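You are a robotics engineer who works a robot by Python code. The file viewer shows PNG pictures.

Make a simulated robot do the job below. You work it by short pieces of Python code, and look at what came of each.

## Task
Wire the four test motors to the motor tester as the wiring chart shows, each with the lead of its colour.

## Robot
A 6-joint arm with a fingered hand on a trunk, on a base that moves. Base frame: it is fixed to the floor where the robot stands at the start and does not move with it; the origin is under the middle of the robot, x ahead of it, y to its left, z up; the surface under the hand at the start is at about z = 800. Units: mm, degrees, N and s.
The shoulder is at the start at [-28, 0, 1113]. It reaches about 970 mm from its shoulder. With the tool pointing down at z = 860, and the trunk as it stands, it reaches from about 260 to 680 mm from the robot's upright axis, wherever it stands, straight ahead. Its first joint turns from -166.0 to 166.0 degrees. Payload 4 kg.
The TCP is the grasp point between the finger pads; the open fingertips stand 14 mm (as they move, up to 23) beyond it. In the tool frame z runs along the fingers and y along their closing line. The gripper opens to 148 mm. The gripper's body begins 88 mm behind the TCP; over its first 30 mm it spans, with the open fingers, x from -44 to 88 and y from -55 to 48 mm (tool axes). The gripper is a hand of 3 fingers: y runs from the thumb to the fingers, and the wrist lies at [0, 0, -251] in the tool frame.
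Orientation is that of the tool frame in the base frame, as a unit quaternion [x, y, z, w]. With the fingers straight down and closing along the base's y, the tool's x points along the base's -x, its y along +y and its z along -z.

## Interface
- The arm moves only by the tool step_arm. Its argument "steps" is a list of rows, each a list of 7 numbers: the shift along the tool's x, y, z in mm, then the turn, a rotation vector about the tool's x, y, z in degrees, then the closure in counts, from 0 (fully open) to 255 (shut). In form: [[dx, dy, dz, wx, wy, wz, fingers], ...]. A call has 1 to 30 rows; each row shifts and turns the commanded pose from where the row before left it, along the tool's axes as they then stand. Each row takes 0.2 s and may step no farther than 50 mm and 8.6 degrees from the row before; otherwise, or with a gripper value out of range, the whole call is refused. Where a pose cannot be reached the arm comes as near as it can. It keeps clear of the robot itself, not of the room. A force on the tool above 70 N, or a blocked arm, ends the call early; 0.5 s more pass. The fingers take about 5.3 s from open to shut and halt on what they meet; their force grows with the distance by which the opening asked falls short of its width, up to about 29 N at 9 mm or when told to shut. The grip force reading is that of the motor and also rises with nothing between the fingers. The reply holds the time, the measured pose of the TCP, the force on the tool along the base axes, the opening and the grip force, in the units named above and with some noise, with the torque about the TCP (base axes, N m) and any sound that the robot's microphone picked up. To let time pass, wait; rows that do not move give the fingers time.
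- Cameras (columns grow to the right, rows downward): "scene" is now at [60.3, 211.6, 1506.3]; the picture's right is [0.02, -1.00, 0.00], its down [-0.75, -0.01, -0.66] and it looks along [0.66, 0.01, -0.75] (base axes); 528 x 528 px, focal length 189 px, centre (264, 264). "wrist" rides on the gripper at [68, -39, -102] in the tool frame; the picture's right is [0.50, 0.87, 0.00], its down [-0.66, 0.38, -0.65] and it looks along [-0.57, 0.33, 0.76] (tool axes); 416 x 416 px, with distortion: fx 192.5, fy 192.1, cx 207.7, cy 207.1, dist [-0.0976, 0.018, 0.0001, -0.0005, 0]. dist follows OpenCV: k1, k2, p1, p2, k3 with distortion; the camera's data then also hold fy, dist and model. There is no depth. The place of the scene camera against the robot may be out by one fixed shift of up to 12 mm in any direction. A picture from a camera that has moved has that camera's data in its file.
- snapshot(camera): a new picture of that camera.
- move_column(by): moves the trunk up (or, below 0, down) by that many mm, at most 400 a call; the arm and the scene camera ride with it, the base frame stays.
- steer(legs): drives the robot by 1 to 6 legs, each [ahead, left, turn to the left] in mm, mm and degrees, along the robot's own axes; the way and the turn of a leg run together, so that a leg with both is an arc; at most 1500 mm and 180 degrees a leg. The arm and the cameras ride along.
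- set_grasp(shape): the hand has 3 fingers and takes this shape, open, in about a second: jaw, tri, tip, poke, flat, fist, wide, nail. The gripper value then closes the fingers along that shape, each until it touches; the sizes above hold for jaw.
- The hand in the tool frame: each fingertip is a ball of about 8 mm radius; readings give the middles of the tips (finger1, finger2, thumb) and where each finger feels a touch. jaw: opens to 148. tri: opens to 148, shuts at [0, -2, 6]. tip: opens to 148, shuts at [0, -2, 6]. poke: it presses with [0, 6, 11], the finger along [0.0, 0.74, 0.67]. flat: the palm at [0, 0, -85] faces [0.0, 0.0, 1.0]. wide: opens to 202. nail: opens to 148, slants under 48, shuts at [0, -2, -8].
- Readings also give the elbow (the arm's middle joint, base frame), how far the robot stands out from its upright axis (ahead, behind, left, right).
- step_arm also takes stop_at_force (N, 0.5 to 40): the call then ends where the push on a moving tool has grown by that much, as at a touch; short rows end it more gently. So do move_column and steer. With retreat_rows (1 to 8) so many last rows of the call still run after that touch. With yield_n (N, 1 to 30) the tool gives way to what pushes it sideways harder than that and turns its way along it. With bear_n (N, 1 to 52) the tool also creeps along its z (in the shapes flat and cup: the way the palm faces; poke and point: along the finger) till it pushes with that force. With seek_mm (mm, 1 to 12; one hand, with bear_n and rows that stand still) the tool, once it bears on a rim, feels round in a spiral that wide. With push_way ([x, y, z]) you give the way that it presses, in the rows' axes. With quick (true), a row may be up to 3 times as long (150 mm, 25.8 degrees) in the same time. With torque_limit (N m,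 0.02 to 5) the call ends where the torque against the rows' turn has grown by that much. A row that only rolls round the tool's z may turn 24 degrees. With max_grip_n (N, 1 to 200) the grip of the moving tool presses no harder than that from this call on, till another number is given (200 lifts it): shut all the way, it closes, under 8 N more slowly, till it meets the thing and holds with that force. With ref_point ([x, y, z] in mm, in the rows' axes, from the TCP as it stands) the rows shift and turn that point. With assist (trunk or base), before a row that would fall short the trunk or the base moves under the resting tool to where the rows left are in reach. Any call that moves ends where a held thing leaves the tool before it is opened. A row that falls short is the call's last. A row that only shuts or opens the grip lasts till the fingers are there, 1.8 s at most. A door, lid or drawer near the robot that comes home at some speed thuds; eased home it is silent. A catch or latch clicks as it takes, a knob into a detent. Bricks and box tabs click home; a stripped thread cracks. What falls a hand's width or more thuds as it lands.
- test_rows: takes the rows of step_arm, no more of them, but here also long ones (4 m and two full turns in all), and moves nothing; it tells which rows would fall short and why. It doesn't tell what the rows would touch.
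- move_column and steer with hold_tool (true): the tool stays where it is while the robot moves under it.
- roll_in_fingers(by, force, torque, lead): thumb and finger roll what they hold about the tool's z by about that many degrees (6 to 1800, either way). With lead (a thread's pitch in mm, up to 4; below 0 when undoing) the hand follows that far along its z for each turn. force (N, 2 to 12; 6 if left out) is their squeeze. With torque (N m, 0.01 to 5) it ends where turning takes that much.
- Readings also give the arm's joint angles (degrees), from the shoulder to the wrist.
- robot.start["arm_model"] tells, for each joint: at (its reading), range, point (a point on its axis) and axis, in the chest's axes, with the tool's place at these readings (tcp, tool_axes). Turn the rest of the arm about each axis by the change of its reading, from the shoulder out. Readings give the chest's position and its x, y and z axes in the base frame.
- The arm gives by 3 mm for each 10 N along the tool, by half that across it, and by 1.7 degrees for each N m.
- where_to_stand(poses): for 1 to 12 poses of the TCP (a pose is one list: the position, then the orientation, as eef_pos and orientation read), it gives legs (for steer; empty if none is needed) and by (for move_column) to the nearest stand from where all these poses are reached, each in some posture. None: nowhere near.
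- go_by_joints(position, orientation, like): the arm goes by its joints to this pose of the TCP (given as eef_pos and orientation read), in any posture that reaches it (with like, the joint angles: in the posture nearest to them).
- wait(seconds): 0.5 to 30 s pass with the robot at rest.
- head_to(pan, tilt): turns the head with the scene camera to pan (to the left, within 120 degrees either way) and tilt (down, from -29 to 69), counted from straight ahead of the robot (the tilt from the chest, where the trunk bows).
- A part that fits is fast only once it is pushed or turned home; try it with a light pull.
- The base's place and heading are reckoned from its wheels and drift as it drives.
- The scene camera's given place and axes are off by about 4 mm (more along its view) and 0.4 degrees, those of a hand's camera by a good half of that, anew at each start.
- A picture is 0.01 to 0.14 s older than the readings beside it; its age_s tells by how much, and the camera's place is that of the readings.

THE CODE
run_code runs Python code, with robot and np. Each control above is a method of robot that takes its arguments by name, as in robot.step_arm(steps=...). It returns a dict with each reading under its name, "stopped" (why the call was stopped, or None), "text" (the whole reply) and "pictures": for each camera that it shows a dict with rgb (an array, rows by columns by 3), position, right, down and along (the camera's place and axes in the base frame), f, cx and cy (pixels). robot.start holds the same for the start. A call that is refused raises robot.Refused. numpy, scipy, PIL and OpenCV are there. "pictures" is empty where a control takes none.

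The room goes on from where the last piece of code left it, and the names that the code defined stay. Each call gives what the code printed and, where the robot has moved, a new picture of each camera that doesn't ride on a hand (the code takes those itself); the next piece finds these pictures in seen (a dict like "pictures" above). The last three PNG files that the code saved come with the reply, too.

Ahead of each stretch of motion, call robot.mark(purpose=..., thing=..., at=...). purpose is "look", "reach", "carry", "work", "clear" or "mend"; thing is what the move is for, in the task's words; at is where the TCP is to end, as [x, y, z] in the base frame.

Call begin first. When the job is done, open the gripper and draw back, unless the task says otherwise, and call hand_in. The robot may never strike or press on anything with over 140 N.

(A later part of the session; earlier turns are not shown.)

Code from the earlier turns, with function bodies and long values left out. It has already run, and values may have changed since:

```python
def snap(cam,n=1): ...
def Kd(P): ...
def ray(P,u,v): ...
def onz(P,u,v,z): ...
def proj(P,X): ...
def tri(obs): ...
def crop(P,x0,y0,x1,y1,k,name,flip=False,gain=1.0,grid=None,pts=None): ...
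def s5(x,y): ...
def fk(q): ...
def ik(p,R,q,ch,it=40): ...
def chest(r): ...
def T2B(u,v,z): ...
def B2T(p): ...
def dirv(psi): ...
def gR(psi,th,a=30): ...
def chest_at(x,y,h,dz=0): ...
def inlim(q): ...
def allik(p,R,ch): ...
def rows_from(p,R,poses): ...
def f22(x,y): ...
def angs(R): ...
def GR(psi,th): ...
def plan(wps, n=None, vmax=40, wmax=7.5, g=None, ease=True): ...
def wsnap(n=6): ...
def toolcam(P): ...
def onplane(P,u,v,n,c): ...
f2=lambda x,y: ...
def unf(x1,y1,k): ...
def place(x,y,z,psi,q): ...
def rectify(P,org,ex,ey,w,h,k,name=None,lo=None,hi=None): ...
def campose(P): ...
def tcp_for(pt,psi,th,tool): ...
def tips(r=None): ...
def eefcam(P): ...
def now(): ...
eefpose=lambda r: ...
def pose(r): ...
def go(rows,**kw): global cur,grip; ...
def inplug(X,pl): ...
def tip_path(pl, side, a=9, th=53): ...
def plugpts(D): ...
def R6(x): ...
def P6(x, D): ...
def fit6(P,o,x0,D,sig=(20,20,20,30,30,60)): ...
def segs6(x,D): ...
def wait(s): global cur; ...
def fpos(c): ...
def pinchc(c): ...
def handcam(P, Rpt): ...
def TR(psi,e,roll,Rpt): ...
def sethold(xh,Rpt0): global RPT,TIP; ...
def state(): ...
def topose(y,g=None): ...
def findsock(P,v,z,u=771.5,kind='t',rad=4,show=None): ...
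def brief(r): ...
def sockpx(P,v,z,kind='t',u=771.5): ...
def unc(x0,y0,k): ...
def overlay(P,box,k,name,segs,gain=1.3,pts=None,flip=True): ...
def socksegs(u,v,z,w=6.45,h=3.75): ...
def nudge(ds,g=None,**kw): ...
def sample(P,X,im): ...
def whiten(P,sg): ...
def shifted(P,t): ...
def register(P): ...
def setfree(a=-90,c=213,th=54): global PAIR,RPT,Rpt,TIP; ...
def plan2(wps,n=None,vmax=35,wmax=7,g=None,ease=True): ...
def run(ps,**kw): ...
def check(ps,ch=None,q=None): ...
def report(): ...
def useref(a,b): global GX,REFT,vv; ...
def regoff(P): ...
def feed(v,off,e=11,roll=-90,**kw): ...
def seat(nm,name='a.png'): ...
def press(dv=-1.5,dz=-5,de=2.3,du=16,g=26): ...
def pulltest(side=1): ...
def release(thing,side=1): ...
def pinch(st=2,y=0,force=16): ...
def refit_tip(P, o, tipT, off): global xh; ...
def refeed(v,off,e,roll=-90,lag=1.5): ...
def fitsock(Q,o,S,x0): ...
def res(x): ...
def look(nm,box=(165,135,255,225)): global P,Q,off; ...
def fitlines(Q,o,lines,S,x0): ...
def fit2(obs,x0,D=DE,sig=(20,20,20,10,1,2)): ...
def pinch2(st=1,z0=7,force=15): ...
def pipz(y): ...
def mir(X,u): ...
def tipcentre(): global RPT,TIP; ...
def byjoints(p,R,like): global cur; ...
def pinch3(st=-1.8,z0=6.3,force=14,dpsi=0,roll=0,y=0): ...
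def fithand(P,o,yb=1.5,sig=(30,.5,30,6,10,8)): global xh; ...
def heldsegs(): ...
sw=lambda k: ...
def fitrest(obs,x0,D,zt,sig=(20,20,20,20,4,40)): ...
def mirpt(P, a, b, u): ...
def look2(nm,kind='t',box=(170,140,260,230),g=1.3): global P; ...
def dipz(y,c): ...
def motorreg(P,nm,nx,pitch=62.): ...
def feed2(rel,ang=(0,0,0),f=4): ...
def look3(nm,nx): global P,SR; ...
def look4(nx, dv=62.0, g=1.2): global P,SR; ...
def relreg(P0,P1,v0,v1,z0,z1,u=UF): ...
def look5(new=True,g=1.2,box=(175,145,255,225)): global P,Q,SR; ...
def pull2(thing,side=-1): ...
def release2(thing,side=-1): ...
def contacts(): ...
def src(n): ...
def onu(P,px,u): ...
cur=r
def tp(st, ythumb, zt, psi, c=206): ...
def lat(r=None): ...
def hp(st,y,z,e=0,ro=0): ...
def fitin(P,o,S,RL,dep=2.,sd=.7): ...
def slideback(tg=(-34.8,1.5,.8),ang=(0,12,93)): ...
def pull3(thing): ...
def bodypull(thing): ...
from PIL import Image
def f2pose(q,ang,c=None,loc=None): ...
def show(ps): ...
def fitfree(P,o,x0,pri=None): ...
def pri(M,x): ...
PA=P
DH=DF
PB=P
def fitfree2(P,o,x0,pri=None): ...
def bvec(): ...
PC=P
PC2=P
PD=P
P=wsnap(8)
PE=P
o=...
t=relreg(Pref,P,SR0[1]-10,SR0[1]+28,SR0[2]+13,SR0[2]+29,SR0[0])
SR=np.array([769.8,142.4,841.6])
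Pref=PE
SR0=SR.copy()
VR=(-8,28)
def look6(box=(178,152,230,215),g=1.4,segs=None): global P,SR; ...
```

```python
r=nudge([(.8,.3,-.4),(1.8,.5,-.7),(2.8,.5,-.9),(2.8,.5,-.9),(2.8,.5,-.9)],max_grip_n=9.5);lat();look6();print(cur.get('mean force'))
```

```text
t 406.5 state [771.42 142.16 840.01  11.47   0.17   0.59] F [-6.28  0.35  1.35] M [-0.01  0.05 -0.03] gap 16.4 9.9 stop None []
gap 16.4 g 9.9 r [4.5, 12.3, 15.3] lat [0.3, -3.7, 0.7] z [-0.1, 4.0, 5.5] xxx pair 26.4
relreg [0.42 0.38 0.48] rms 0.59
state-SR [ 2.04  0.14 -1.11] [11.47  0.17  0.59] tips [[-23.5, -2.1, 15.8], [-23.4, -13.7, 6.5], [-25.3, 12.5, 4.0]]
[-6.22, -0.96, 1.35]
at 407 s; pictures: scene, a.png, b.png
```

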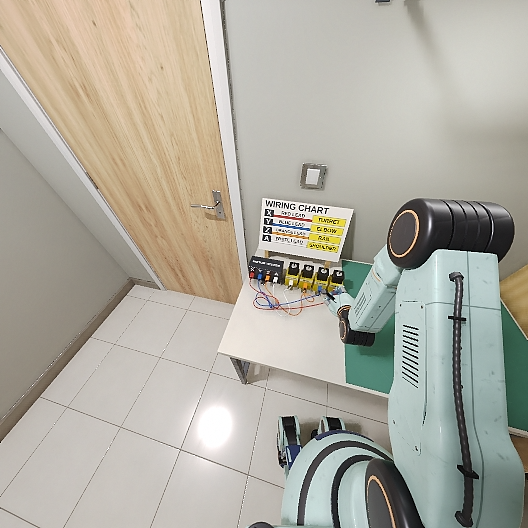

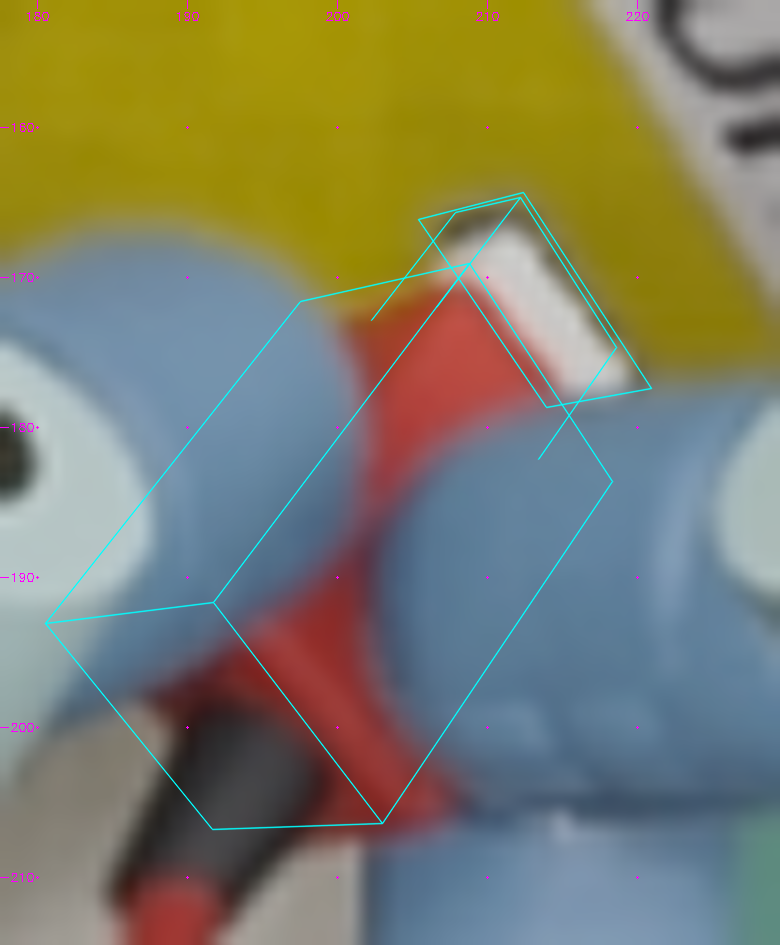

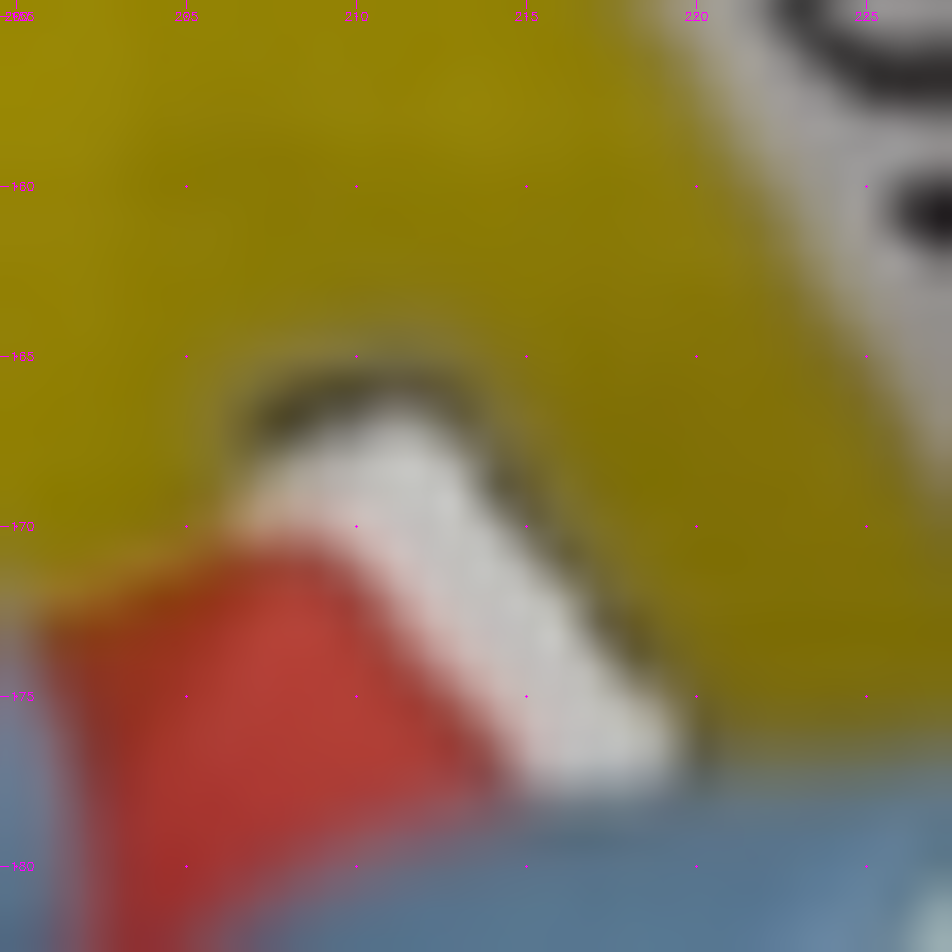

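```python
crop(P,180,160,228,218,17,'b.png',flip=False,grid=5,gain=2.0)
o={'tRL':(193.5,193.2),'tFL':(208.6,169.5),'tRR':(207.5,207.6),'rel':(188.7,212.2)}
x=fitin(P,o,SR,0,1.8,.7)
overlay(P,(180,160,228,218),17,'a.png',segs6(x,DH),flip=False,gain=1.6)
p,R=pose(cur);print([(R6(x).T@(p+R@t+bvec()-x[:3])).round(1) for t in cur.get('touch') or [] if t],[(R6(x).T@(t+bvec()-x[:3])).round(1) for t in tips()])
print([(R6(x).T@R@(np.array(t)-f)).round(1) for t,f in zip(cur['touch'],cur['fingertips'])])
```

```text
rear [-31.34  -1.34   1.41] tip [ 1.6  -0.03 -0.09] [14.29  2.61 -6.26] maxres 0.5862277587932567
tips rel rear [array([ 7.8, -0.8, 14.3]), array([  7.9, -12.4,   5.1]), array([ 6.1, 13.9,  2.5])] closed [array([17. , -0.4, 18.7]), array([  7.4, -10.9,   1.4]), array([ 6.9, 11.5,  2.6])]
[array([12.2, -5.7,  6.8]), array([ 8.2, -8.2,  2.6]), array([5.8, 7.2, 4.4])] [array([ 7.1, -2.7, 14.5]), array([  7.2, -13.2,   4. ]), array([ 6.5, 13.2,  4.3])]
[array([ 5.2, -3. , -7.7]), array([ 1. ,  5. , -1.5]), array([-0.7, -6. ,  0.1])]
at 407 s; pictures: b.png, a.png
```

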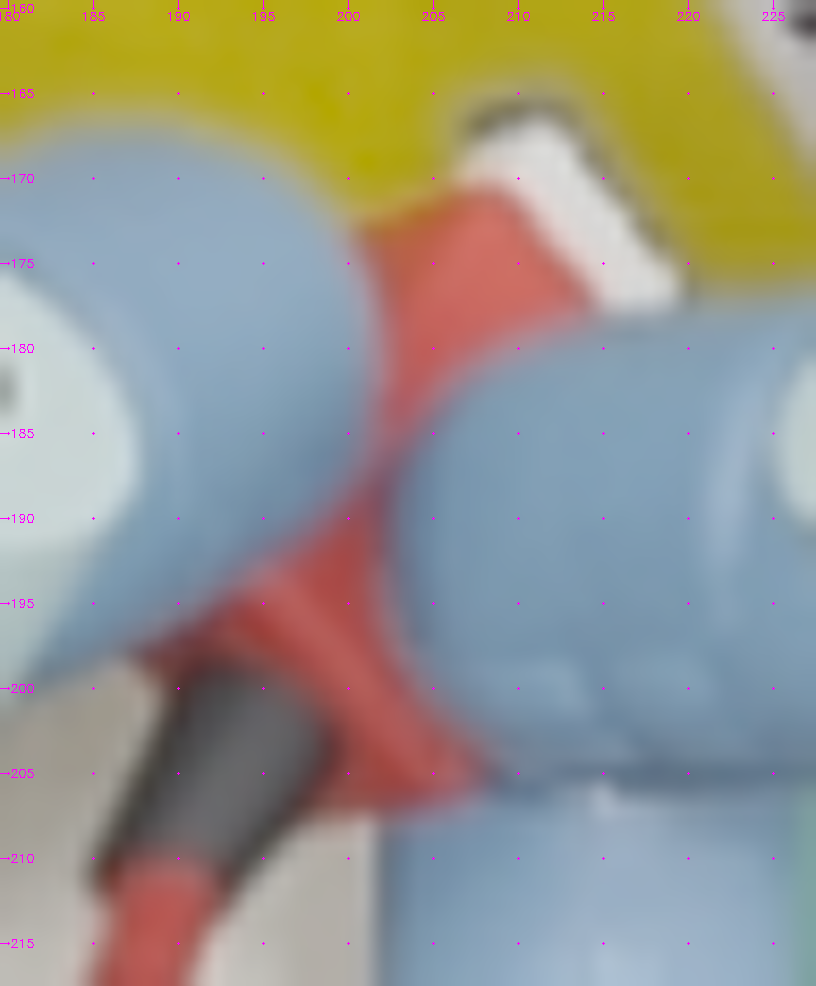

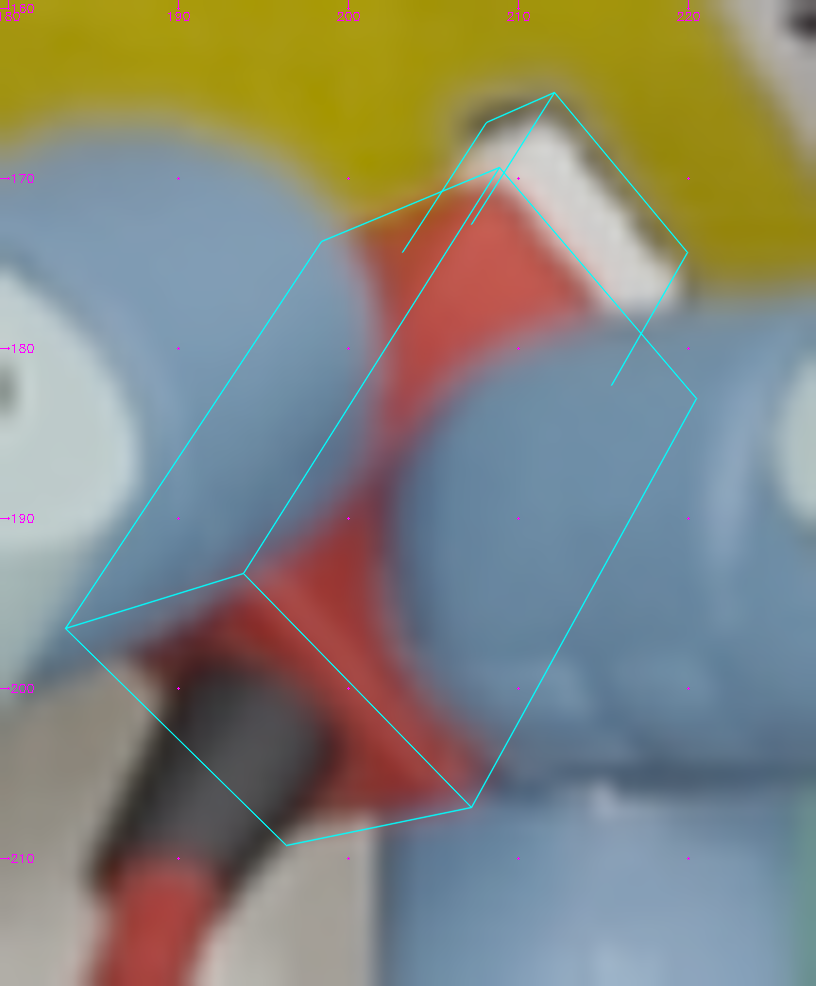

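```python
r=nudge([(0,0,0,-.8,-.8,2),(.3,0,0,-1.6,-1.6,4),(1.2,0,0,-2,-2,4.5),(1.8,0,0,-2,-2,4.5),(1.8,0,0,-2,-2,4.5),(1.8,0,0,-2,-2,4.5)]);lat()
half=lambda: segs6([*T2B(*(SR-[31,0,0])),12,0,0],DH)
look6(segs=half);print(B2T(cur.get('mean force')))
```

```text
t 407.8 state [773.19 141.64 840.66   9.78  -1.88   4.84] F [-7.28  0.52  1.33] M [-0.01  0.04  0.  ] gap 16.3 9.5 stop None []
gap 16.3 g 9.5 r [4.5, 12.3, 15.3] lat [0.3, -3.7, 0.7] z [-0.1, 4.0, 5.5] xxx pair 26.4
relreg [-1.28  1.16  1.18] rms 0.45
state-SR [2.12 0.4  0.24] [ 9.78 -1.88  4.84] tips [[-24.2, -2.3, 15.9], [-24.0, -13.2, 5.9], [-25.0, 13.2, 5.2]]
[-7.28  0.52  1.33]
at 408 s; pictures: scene, a.png, b.png
```

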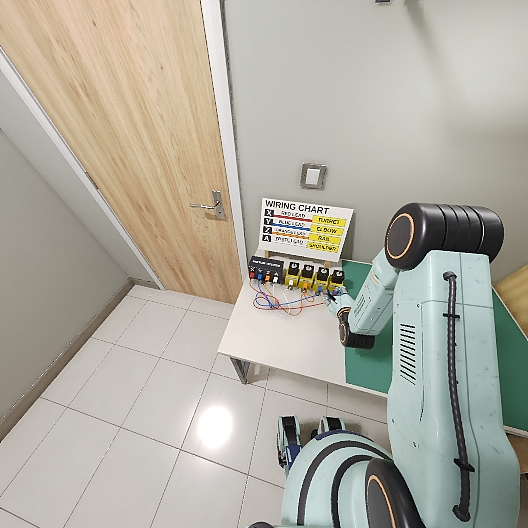

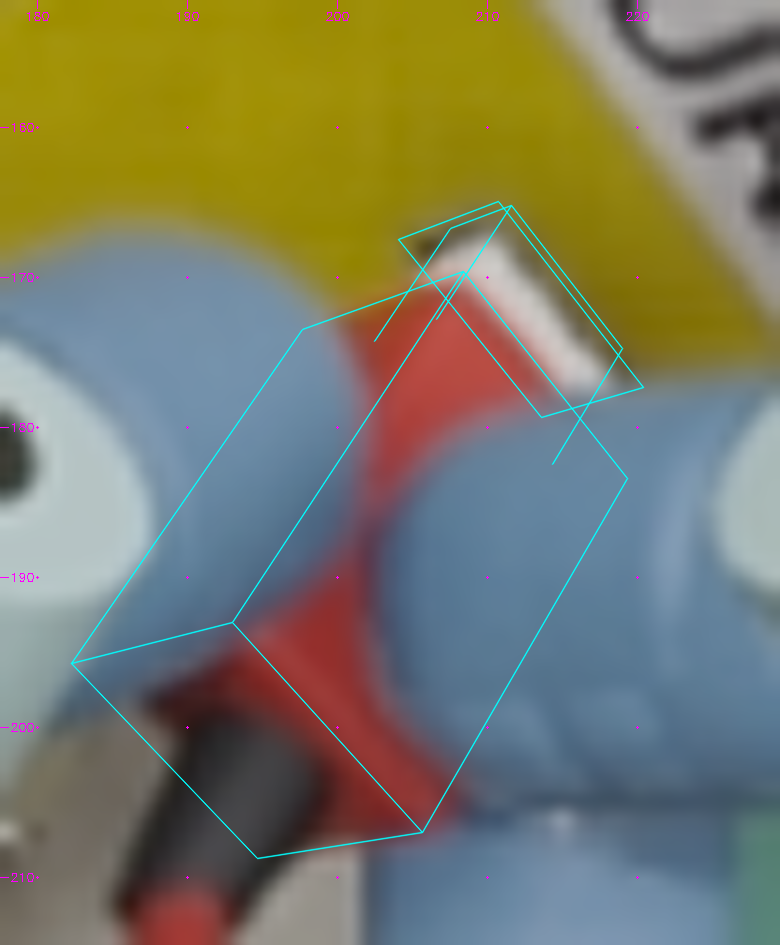

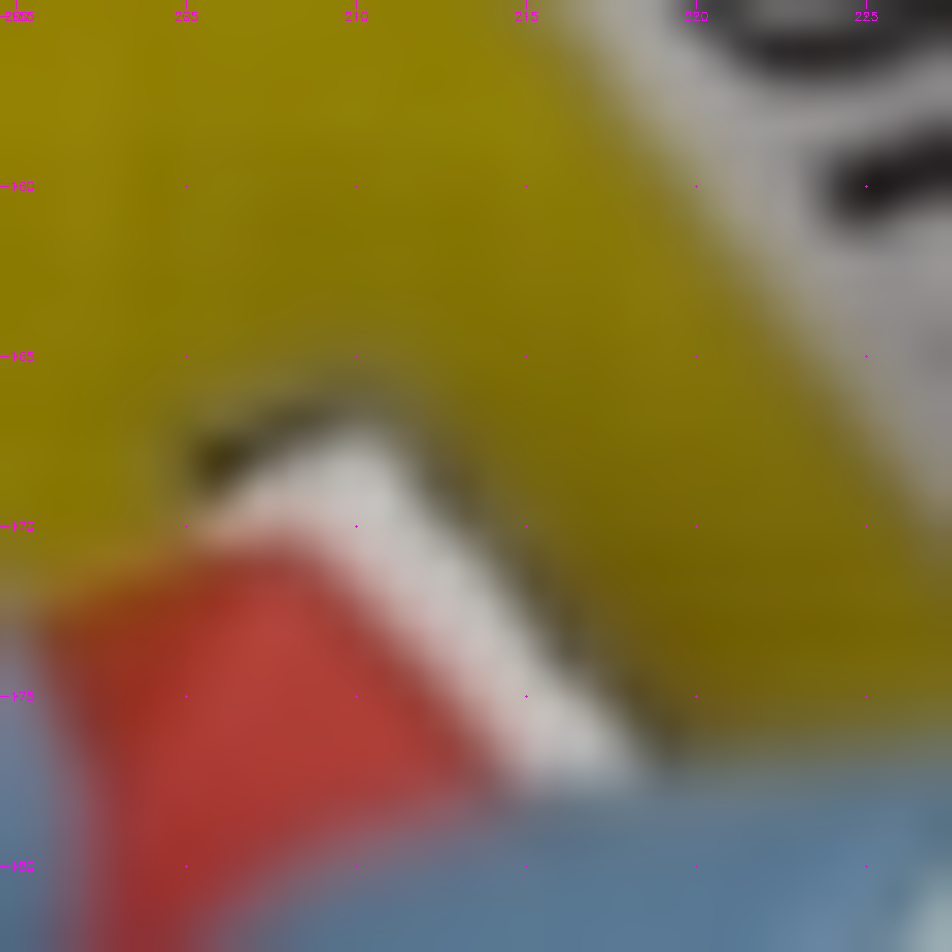

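```python
Pk=P
r=nudge([(1,0,0,-.3,-.3,.3),(2.2,0,0,-.6,-.6,.6),(3.4,0,0,-.8,-.8,.8),(3.4,0,0,-.8,-.8,.8),(3.4,0,0,-.8,-.8,.8)],max_grip_n=11.5);lat()
look6(segs=half);print(B2T(cur.get('mean force')))
```

```text
t 408.9 state [774.45 141.91 840.62   9.21  -2.39   5.58] F [-10.03  -0.08   2.53] M [0.02 0.08 0.02] gap 16.0 11.3 stop None []
gap 16.0 g 11.3 r [4.5, 12.3, 15.3] lat [0.3, -3.7, 0.7] z [-0.1, 4.0, 5.5] xxx pair 26.4
relreg [-0.87  0.95  1.17] rms 0.52
state-SR [3.78 0.46 0.2 ] [ 9.21 -2.39  5.58] tips [[-22.7, -2.2, 15.6], [-22.5, -13.0, 5.4], [-23.3, 13.4, 5.1]]
[-10.03  -0.08   2.53]
at 409 s; pictures: scene, a.png, b.png
```

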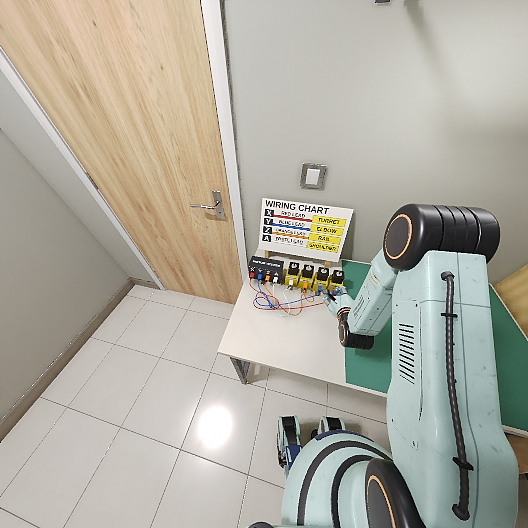

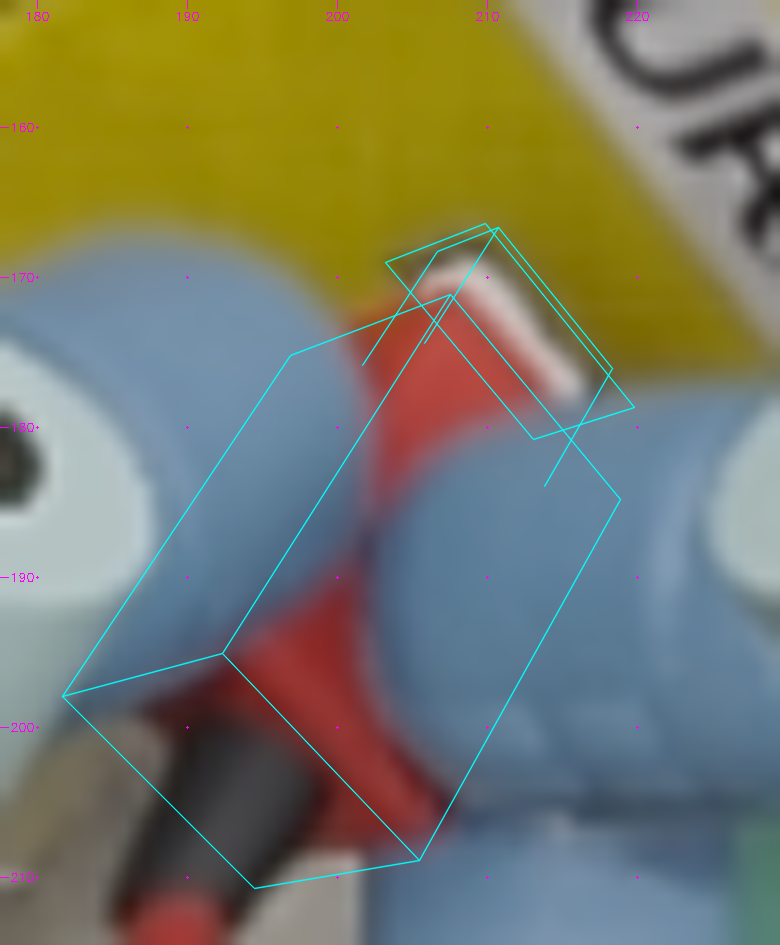

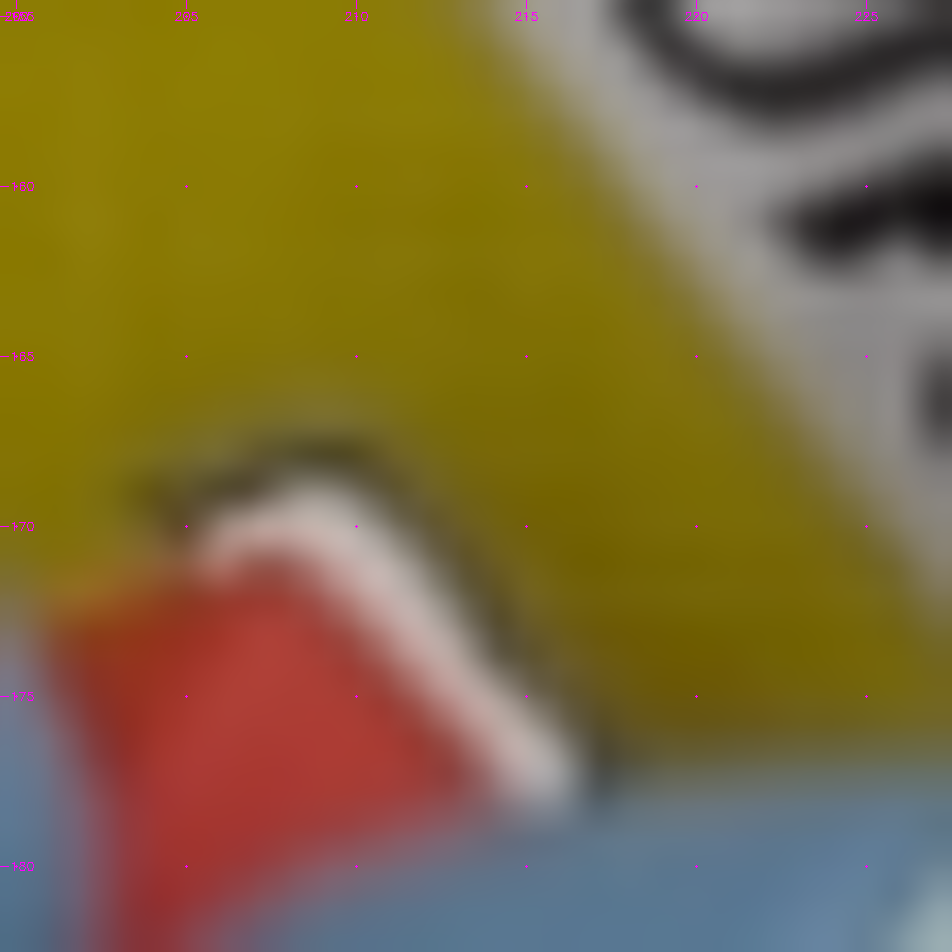

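```python
r=nudge([(1,0,0),(2.5,0,0),(4,0,0),(4.6,0,0),(4.6,0,0),(4.6,0,0)],max_grip_n=14);lat()
look6(segs=half);print(B2T(cur.get('mean force')))
```

```text
t 410.2 state [779.19 142.51 840.87   9.3   -2.54   5.61] F [-10.89  -0.45   4.1 ] M [-0.02  0.04  0.  ] gap 15.8 14.0 stop None ['heard: snap']
gap 15.8 g 14.0 r [3.2, 12.3, 13.5] lat [0.2, -3.7, 0.4] z [-1.0, 4.0, 4.7] xxx pair 24.6
relreg [ 0.77  0.34 -0.53] rms 0.74
state-SR [10.16  0.45 -1.26] [ 9.3  -2.54  5.61] tips [[-17.7, -2.1, 13.5], [-16.1, -13.0, 3.9], [-17.3, 11.6, 4.2]]
[-10.89  -0.45   4.1 ]
at 410 s; pictures: scene, a.png, b.png
```

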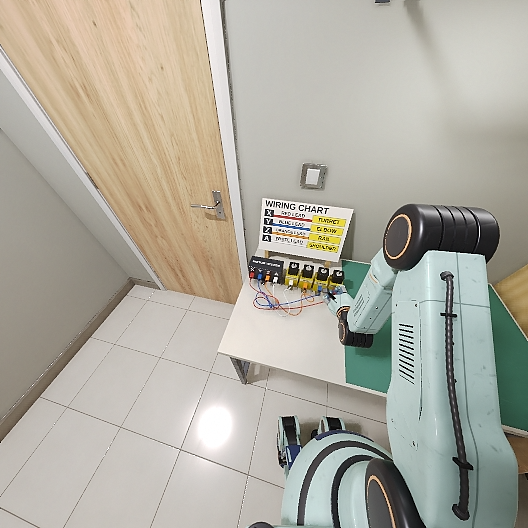

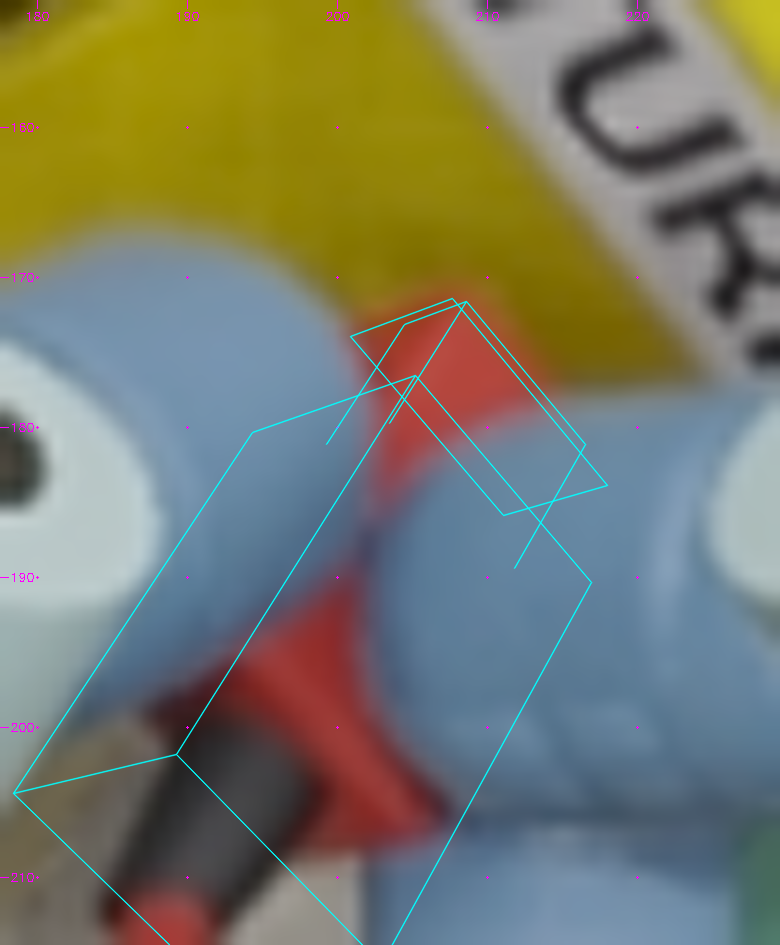

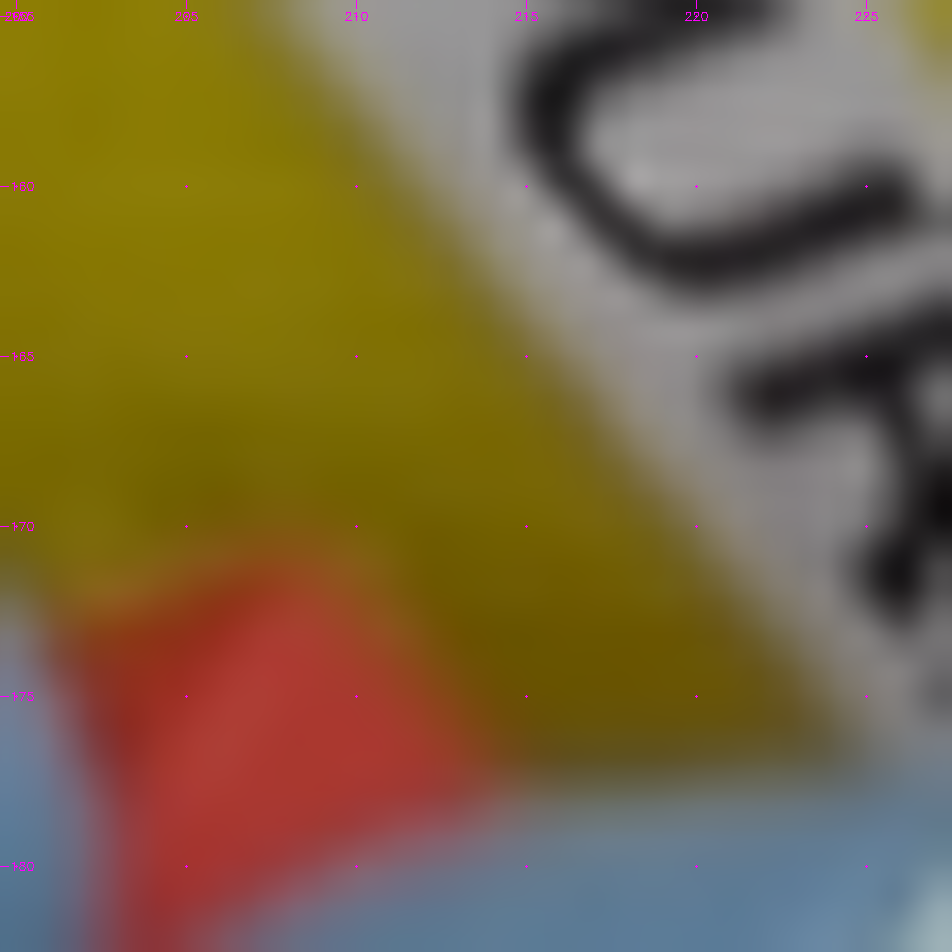

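```python
robot.mark(purpose='work',thing='red plug at TURRET (light pull)',at=(pose(cur)[0]+T2B(-3,0,0)).tolist())
r=nudge([(-2,0,.4),(-4.5,-.1,.9),(-6.3,-.1,1.2),(-7,-.1,1.3),(-7,-.1,1.3),(-7,-.1,1.3)]);lat()
full=lambda: segs6([*T2B(*(SR-[24,0,0])),12,0,0],DH)[:9]
look6(segs=full);print(B2T(cur.get('mean force')))
```

```text
t 411.6 state [777.75 141.98 841.74   9.16  -2.62   5.46] F [-0.81  0.16  0.22] M [ 0.03  0.06 -0.02] gap 14.2 9.7 stop None []
gap 14.2 g 9.7 r [3.2, 12.8, 13.5] lat [0.2, -4.0, 0.4] z [-1.0, 4.5, 4.7] xxx pair 25.3
relreg [-0.04  1.26 -0.57] rms 0.68
state-SR [ 7.9   0.85 -0.43] [ 9.16 -2.62  5.46] tips [[-20.0, -1.6, 14.3], [-17.9, -13.2, 4.4], [-19.5, 12.0, 5.0]]
[-0.81  0.16  0.22]
at 412 s; pictures: scene, a.png, b.png
```

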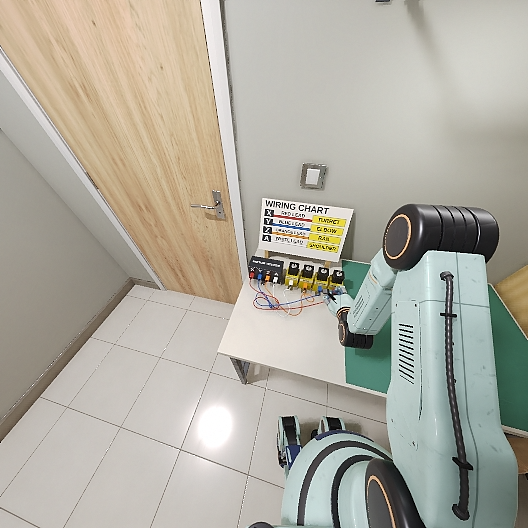

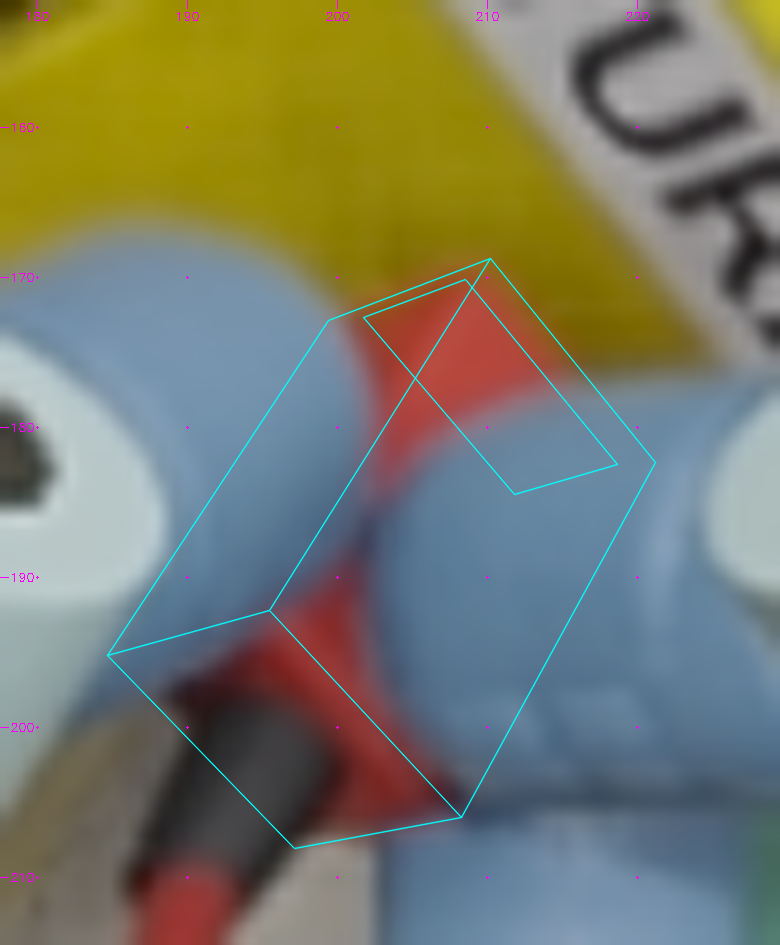

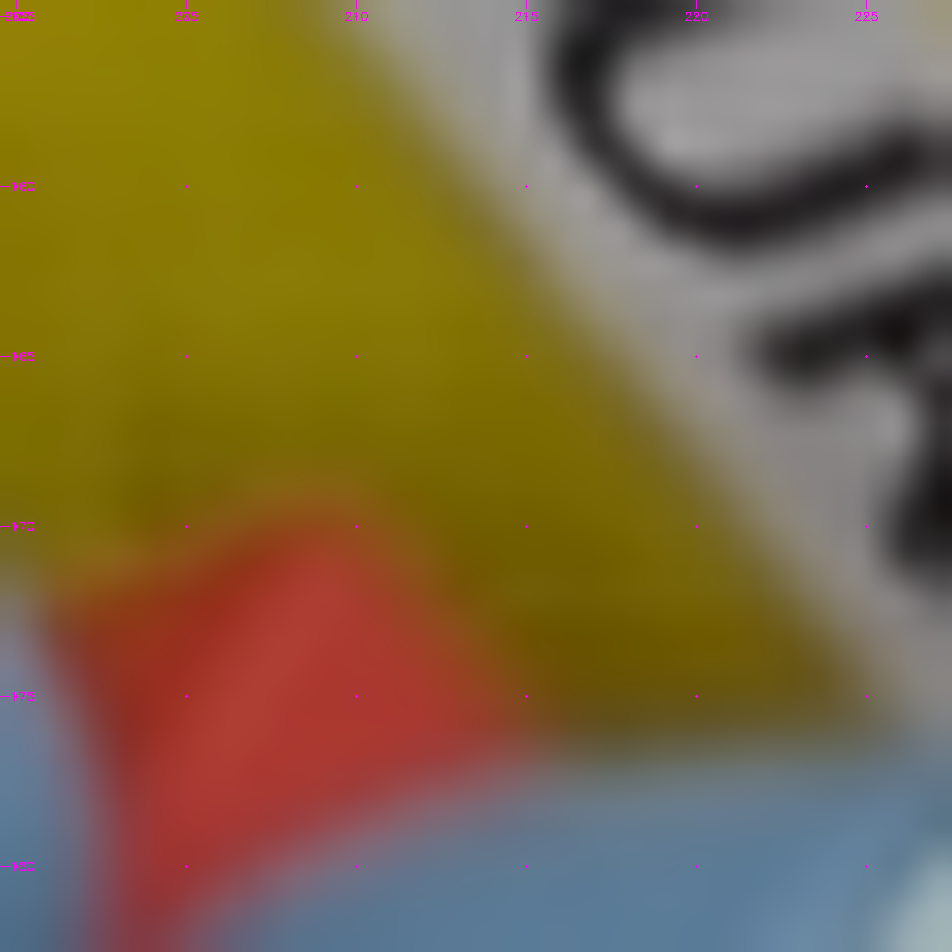

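```python
r=nudge([(-1.5,0,0),(-2.8,0,0),(-2.8,0,0),(-2.8,0,0),(-2.8,0,0)]);lat()
look6(segs=full);print(B2T(cur.get('mean force')))
```

```text
t 412.8 state [776.63 143.42 841.01   9.25  -2.85   5.65] F [3.84 0.16 0.11] M [ 0.02 -0.    0.02] gap 13.8 14.2 stop None []
gap 13.8 g 14.2 r [3.2, 12.8, 13.5] lat [0.2, -4.0, 0.4] z [-1.0, 4.5, 4.7] xxx pair 25.3
relreg [ 0.91 -0.21  0.22] rms 0.65
state-SR [ 7.74  0.82 -0.37] [ 9.25 -2.85  5.65] tips [[-20.2, -1.7, 14.2], [-18.1, -13.2, 4.3], [-19.8, 11.9, 5.0]]
[3.84 0.16 0.11]
at 413 s; pictures: scene, a.png, b.png
```

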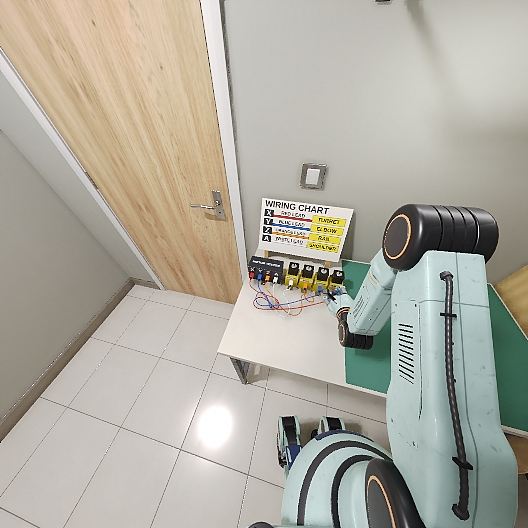

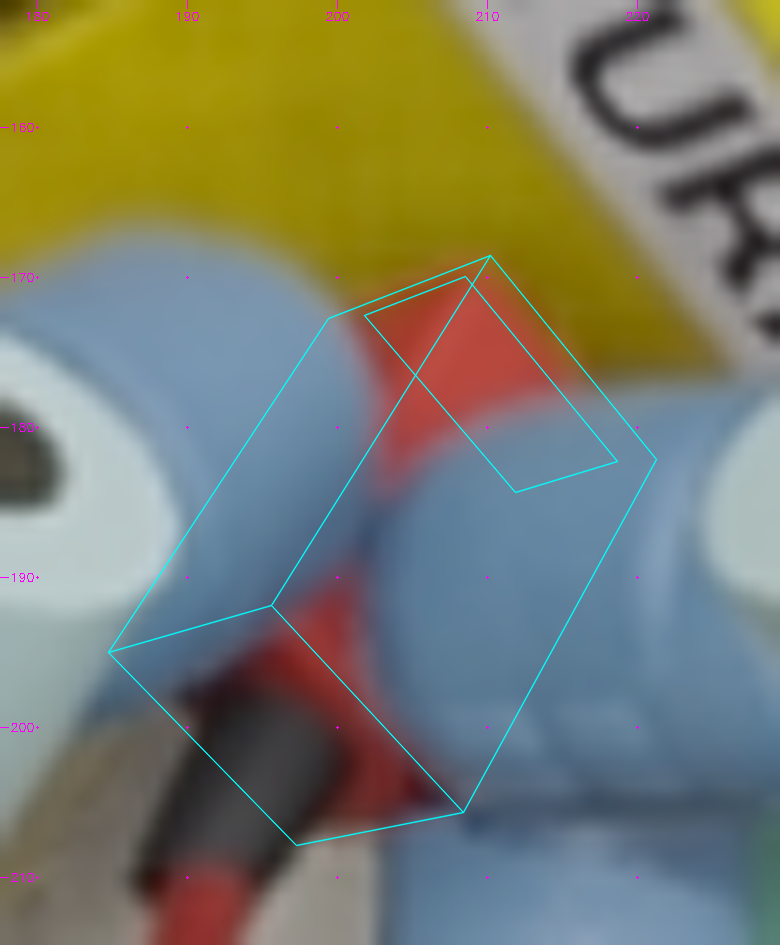

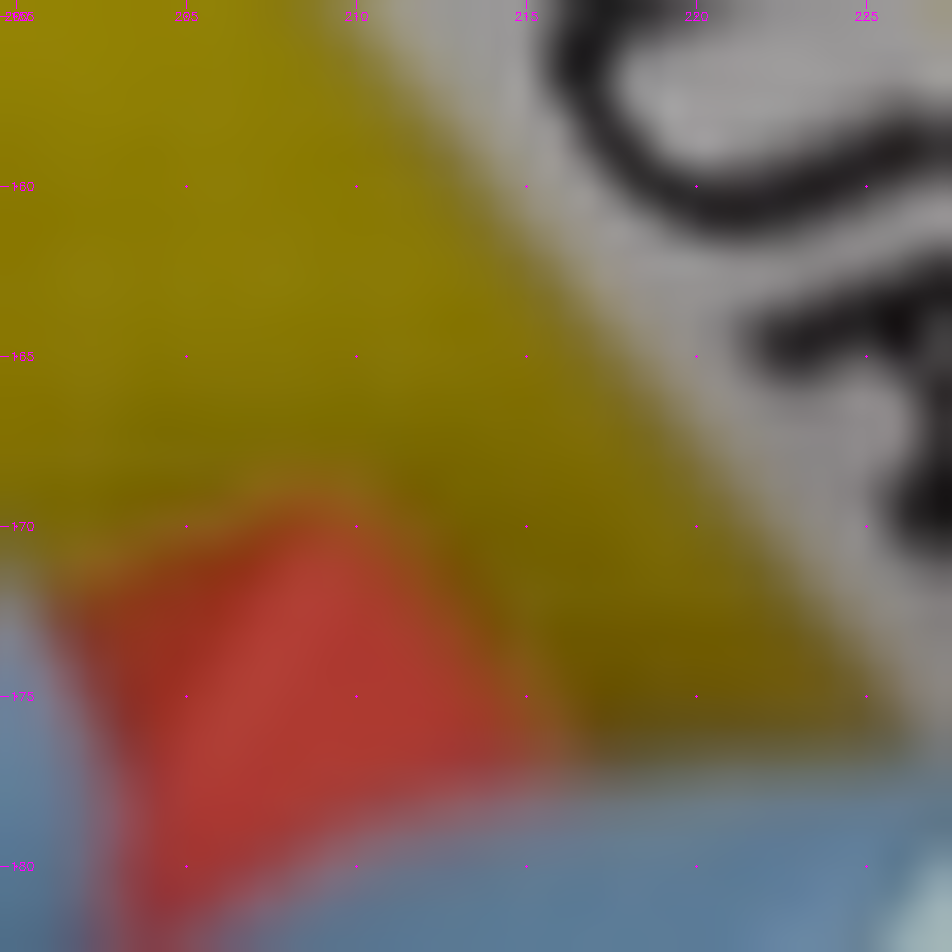

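```python
setfree(30,222);s=state();print(s)
end=np.r_[705,45,925,14,2,32]
robot.mark(purpose='clear',thing='red plug at TURRET',at=topose(end)[0].tolist())
W=[((.3,0,0,0,0,0),226),((-2.5,0,1.5,0,0,0),221),((-7,0,7,0,0,0),217),((-14,-1,18,0,1,0),212),((-22,-6,32,0,2,2),205)]
ps=[topose(s+np.array(d),g) for d,g in W]
a=s+np.array(W[-1][0])
for k,(f,fz) in enumerate([(.13,.27),(.32,.5),(.55,.72),(.77,.88),(.93,.97),(1,1)]):
    y=a+(end-a)*f;y[[0,2]]=(a+(end-a)*fz)[[0,2]];ps.append(topose(y,196-9*k))
check(ps);show(ps)
r=run(ps,max_grip_n=200);lat()
S=snap('scene',10);crop(S,235,245,360,330,8,'a.png',flip=False,grid=20,gain=1.0)
P=wsnap(8);Image.fromarray(P['rgb']).resize((1040,1040),Image.BICUBIC).save('b.png')
```

```text
[748.12 143.77 840.88  11.24  -8.17   8.7 ]
n 11 qmin [  9.  27. 136. -56. -71.  71.] qmax [ 39.  44. 144.  -2. -57. 110.] dq 12.0 step 25.2 5.31
226 [[-7.9, -2.7, 22.7], [-19.3, -13.6, -0.9], [-19.2, 14.6, 3.1]] pip -0.0 state [-20.5   1.2  -0.5]
221 [[-10.0, -2.9, 25.5], [-22.4, -14.7, -0.3], [-22.3, 15.9, 4.2]] pip 1.5 state [-23.3   1.2   1. ]
217 [[-14.0, -3.0, 32.0], [-27.2, -15.6, 4.6], [-27.1, 17.0, 9.3]] pip 7.0 state [-27.8   1.2   6.5]
212 [[-19.8, -4.2, 44.0], [-34.5, -17.8, 14.7], [-34.4, 17.3, 19.9]] pip 18.8 state [-34.8   0.2  17.5]
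205 [[-26.4, -10.4, 59.3], [-43.0, -24.2, 26.9], [-42.9, 14.1, 33.9]] pip 32.2 state [-42.8  -4.8  31.5]
196 [[-30.2, -24.1, 75.0], [-49.2, -38.0, 38.5], [-49.5, 4.4, 48.3]] pip 45.2 state [-48.5 -16.9  45.6]
187 [[-32.7, -44.1, 88.0], [-54.7, -56.9, 47.3], [-55.3, -11.1, 61.5]] pip 55.6 state [-53.3 -34.5  57.6]
178 [[-34.7, -68.4, 99.9], [-60.0, -79.0, 55.0], [-60.9, -30.4, 74.9]] pip 65.1 state [-58.  -55.9  69. ]
169 [[-35.4, -91.9, 108.2], [-64.4, -99.8, 59.6], [-65.2, -48.9, 85.4]] pip 71.5 state [-61.4 -76.3  77.4]
160 [[-34.8, -109.4, 113.0], [-67.3, -115.0, 61.0], [-67.9, -61.8, 92.1]] pip 74.9 state [-63.3 -91.1  82.1]
151 [[-33.5, -117.6, 115.6], [-68.9, -122.4, 60.0], [-69.4, -66.2, 94.8]] pip 75.9 state [-63.9 -97.6  83.6]
t 415.9 state [702.35  43.01 925.62  13.88   1.94  32.14] F [-0.35  0.28 -0.3 ] M [ 0.03 -0.03  0.  ] gap 60.4 0.1 stop None []
gap 60.4 g 0.1 r [37.9, 37.6, 38.7] lat [0.1, 0.2, -0.6] z [6.2, 6.0, 5.8] --- pair 65.7
at 416 s; pictures: scene, a.png, b.png
```

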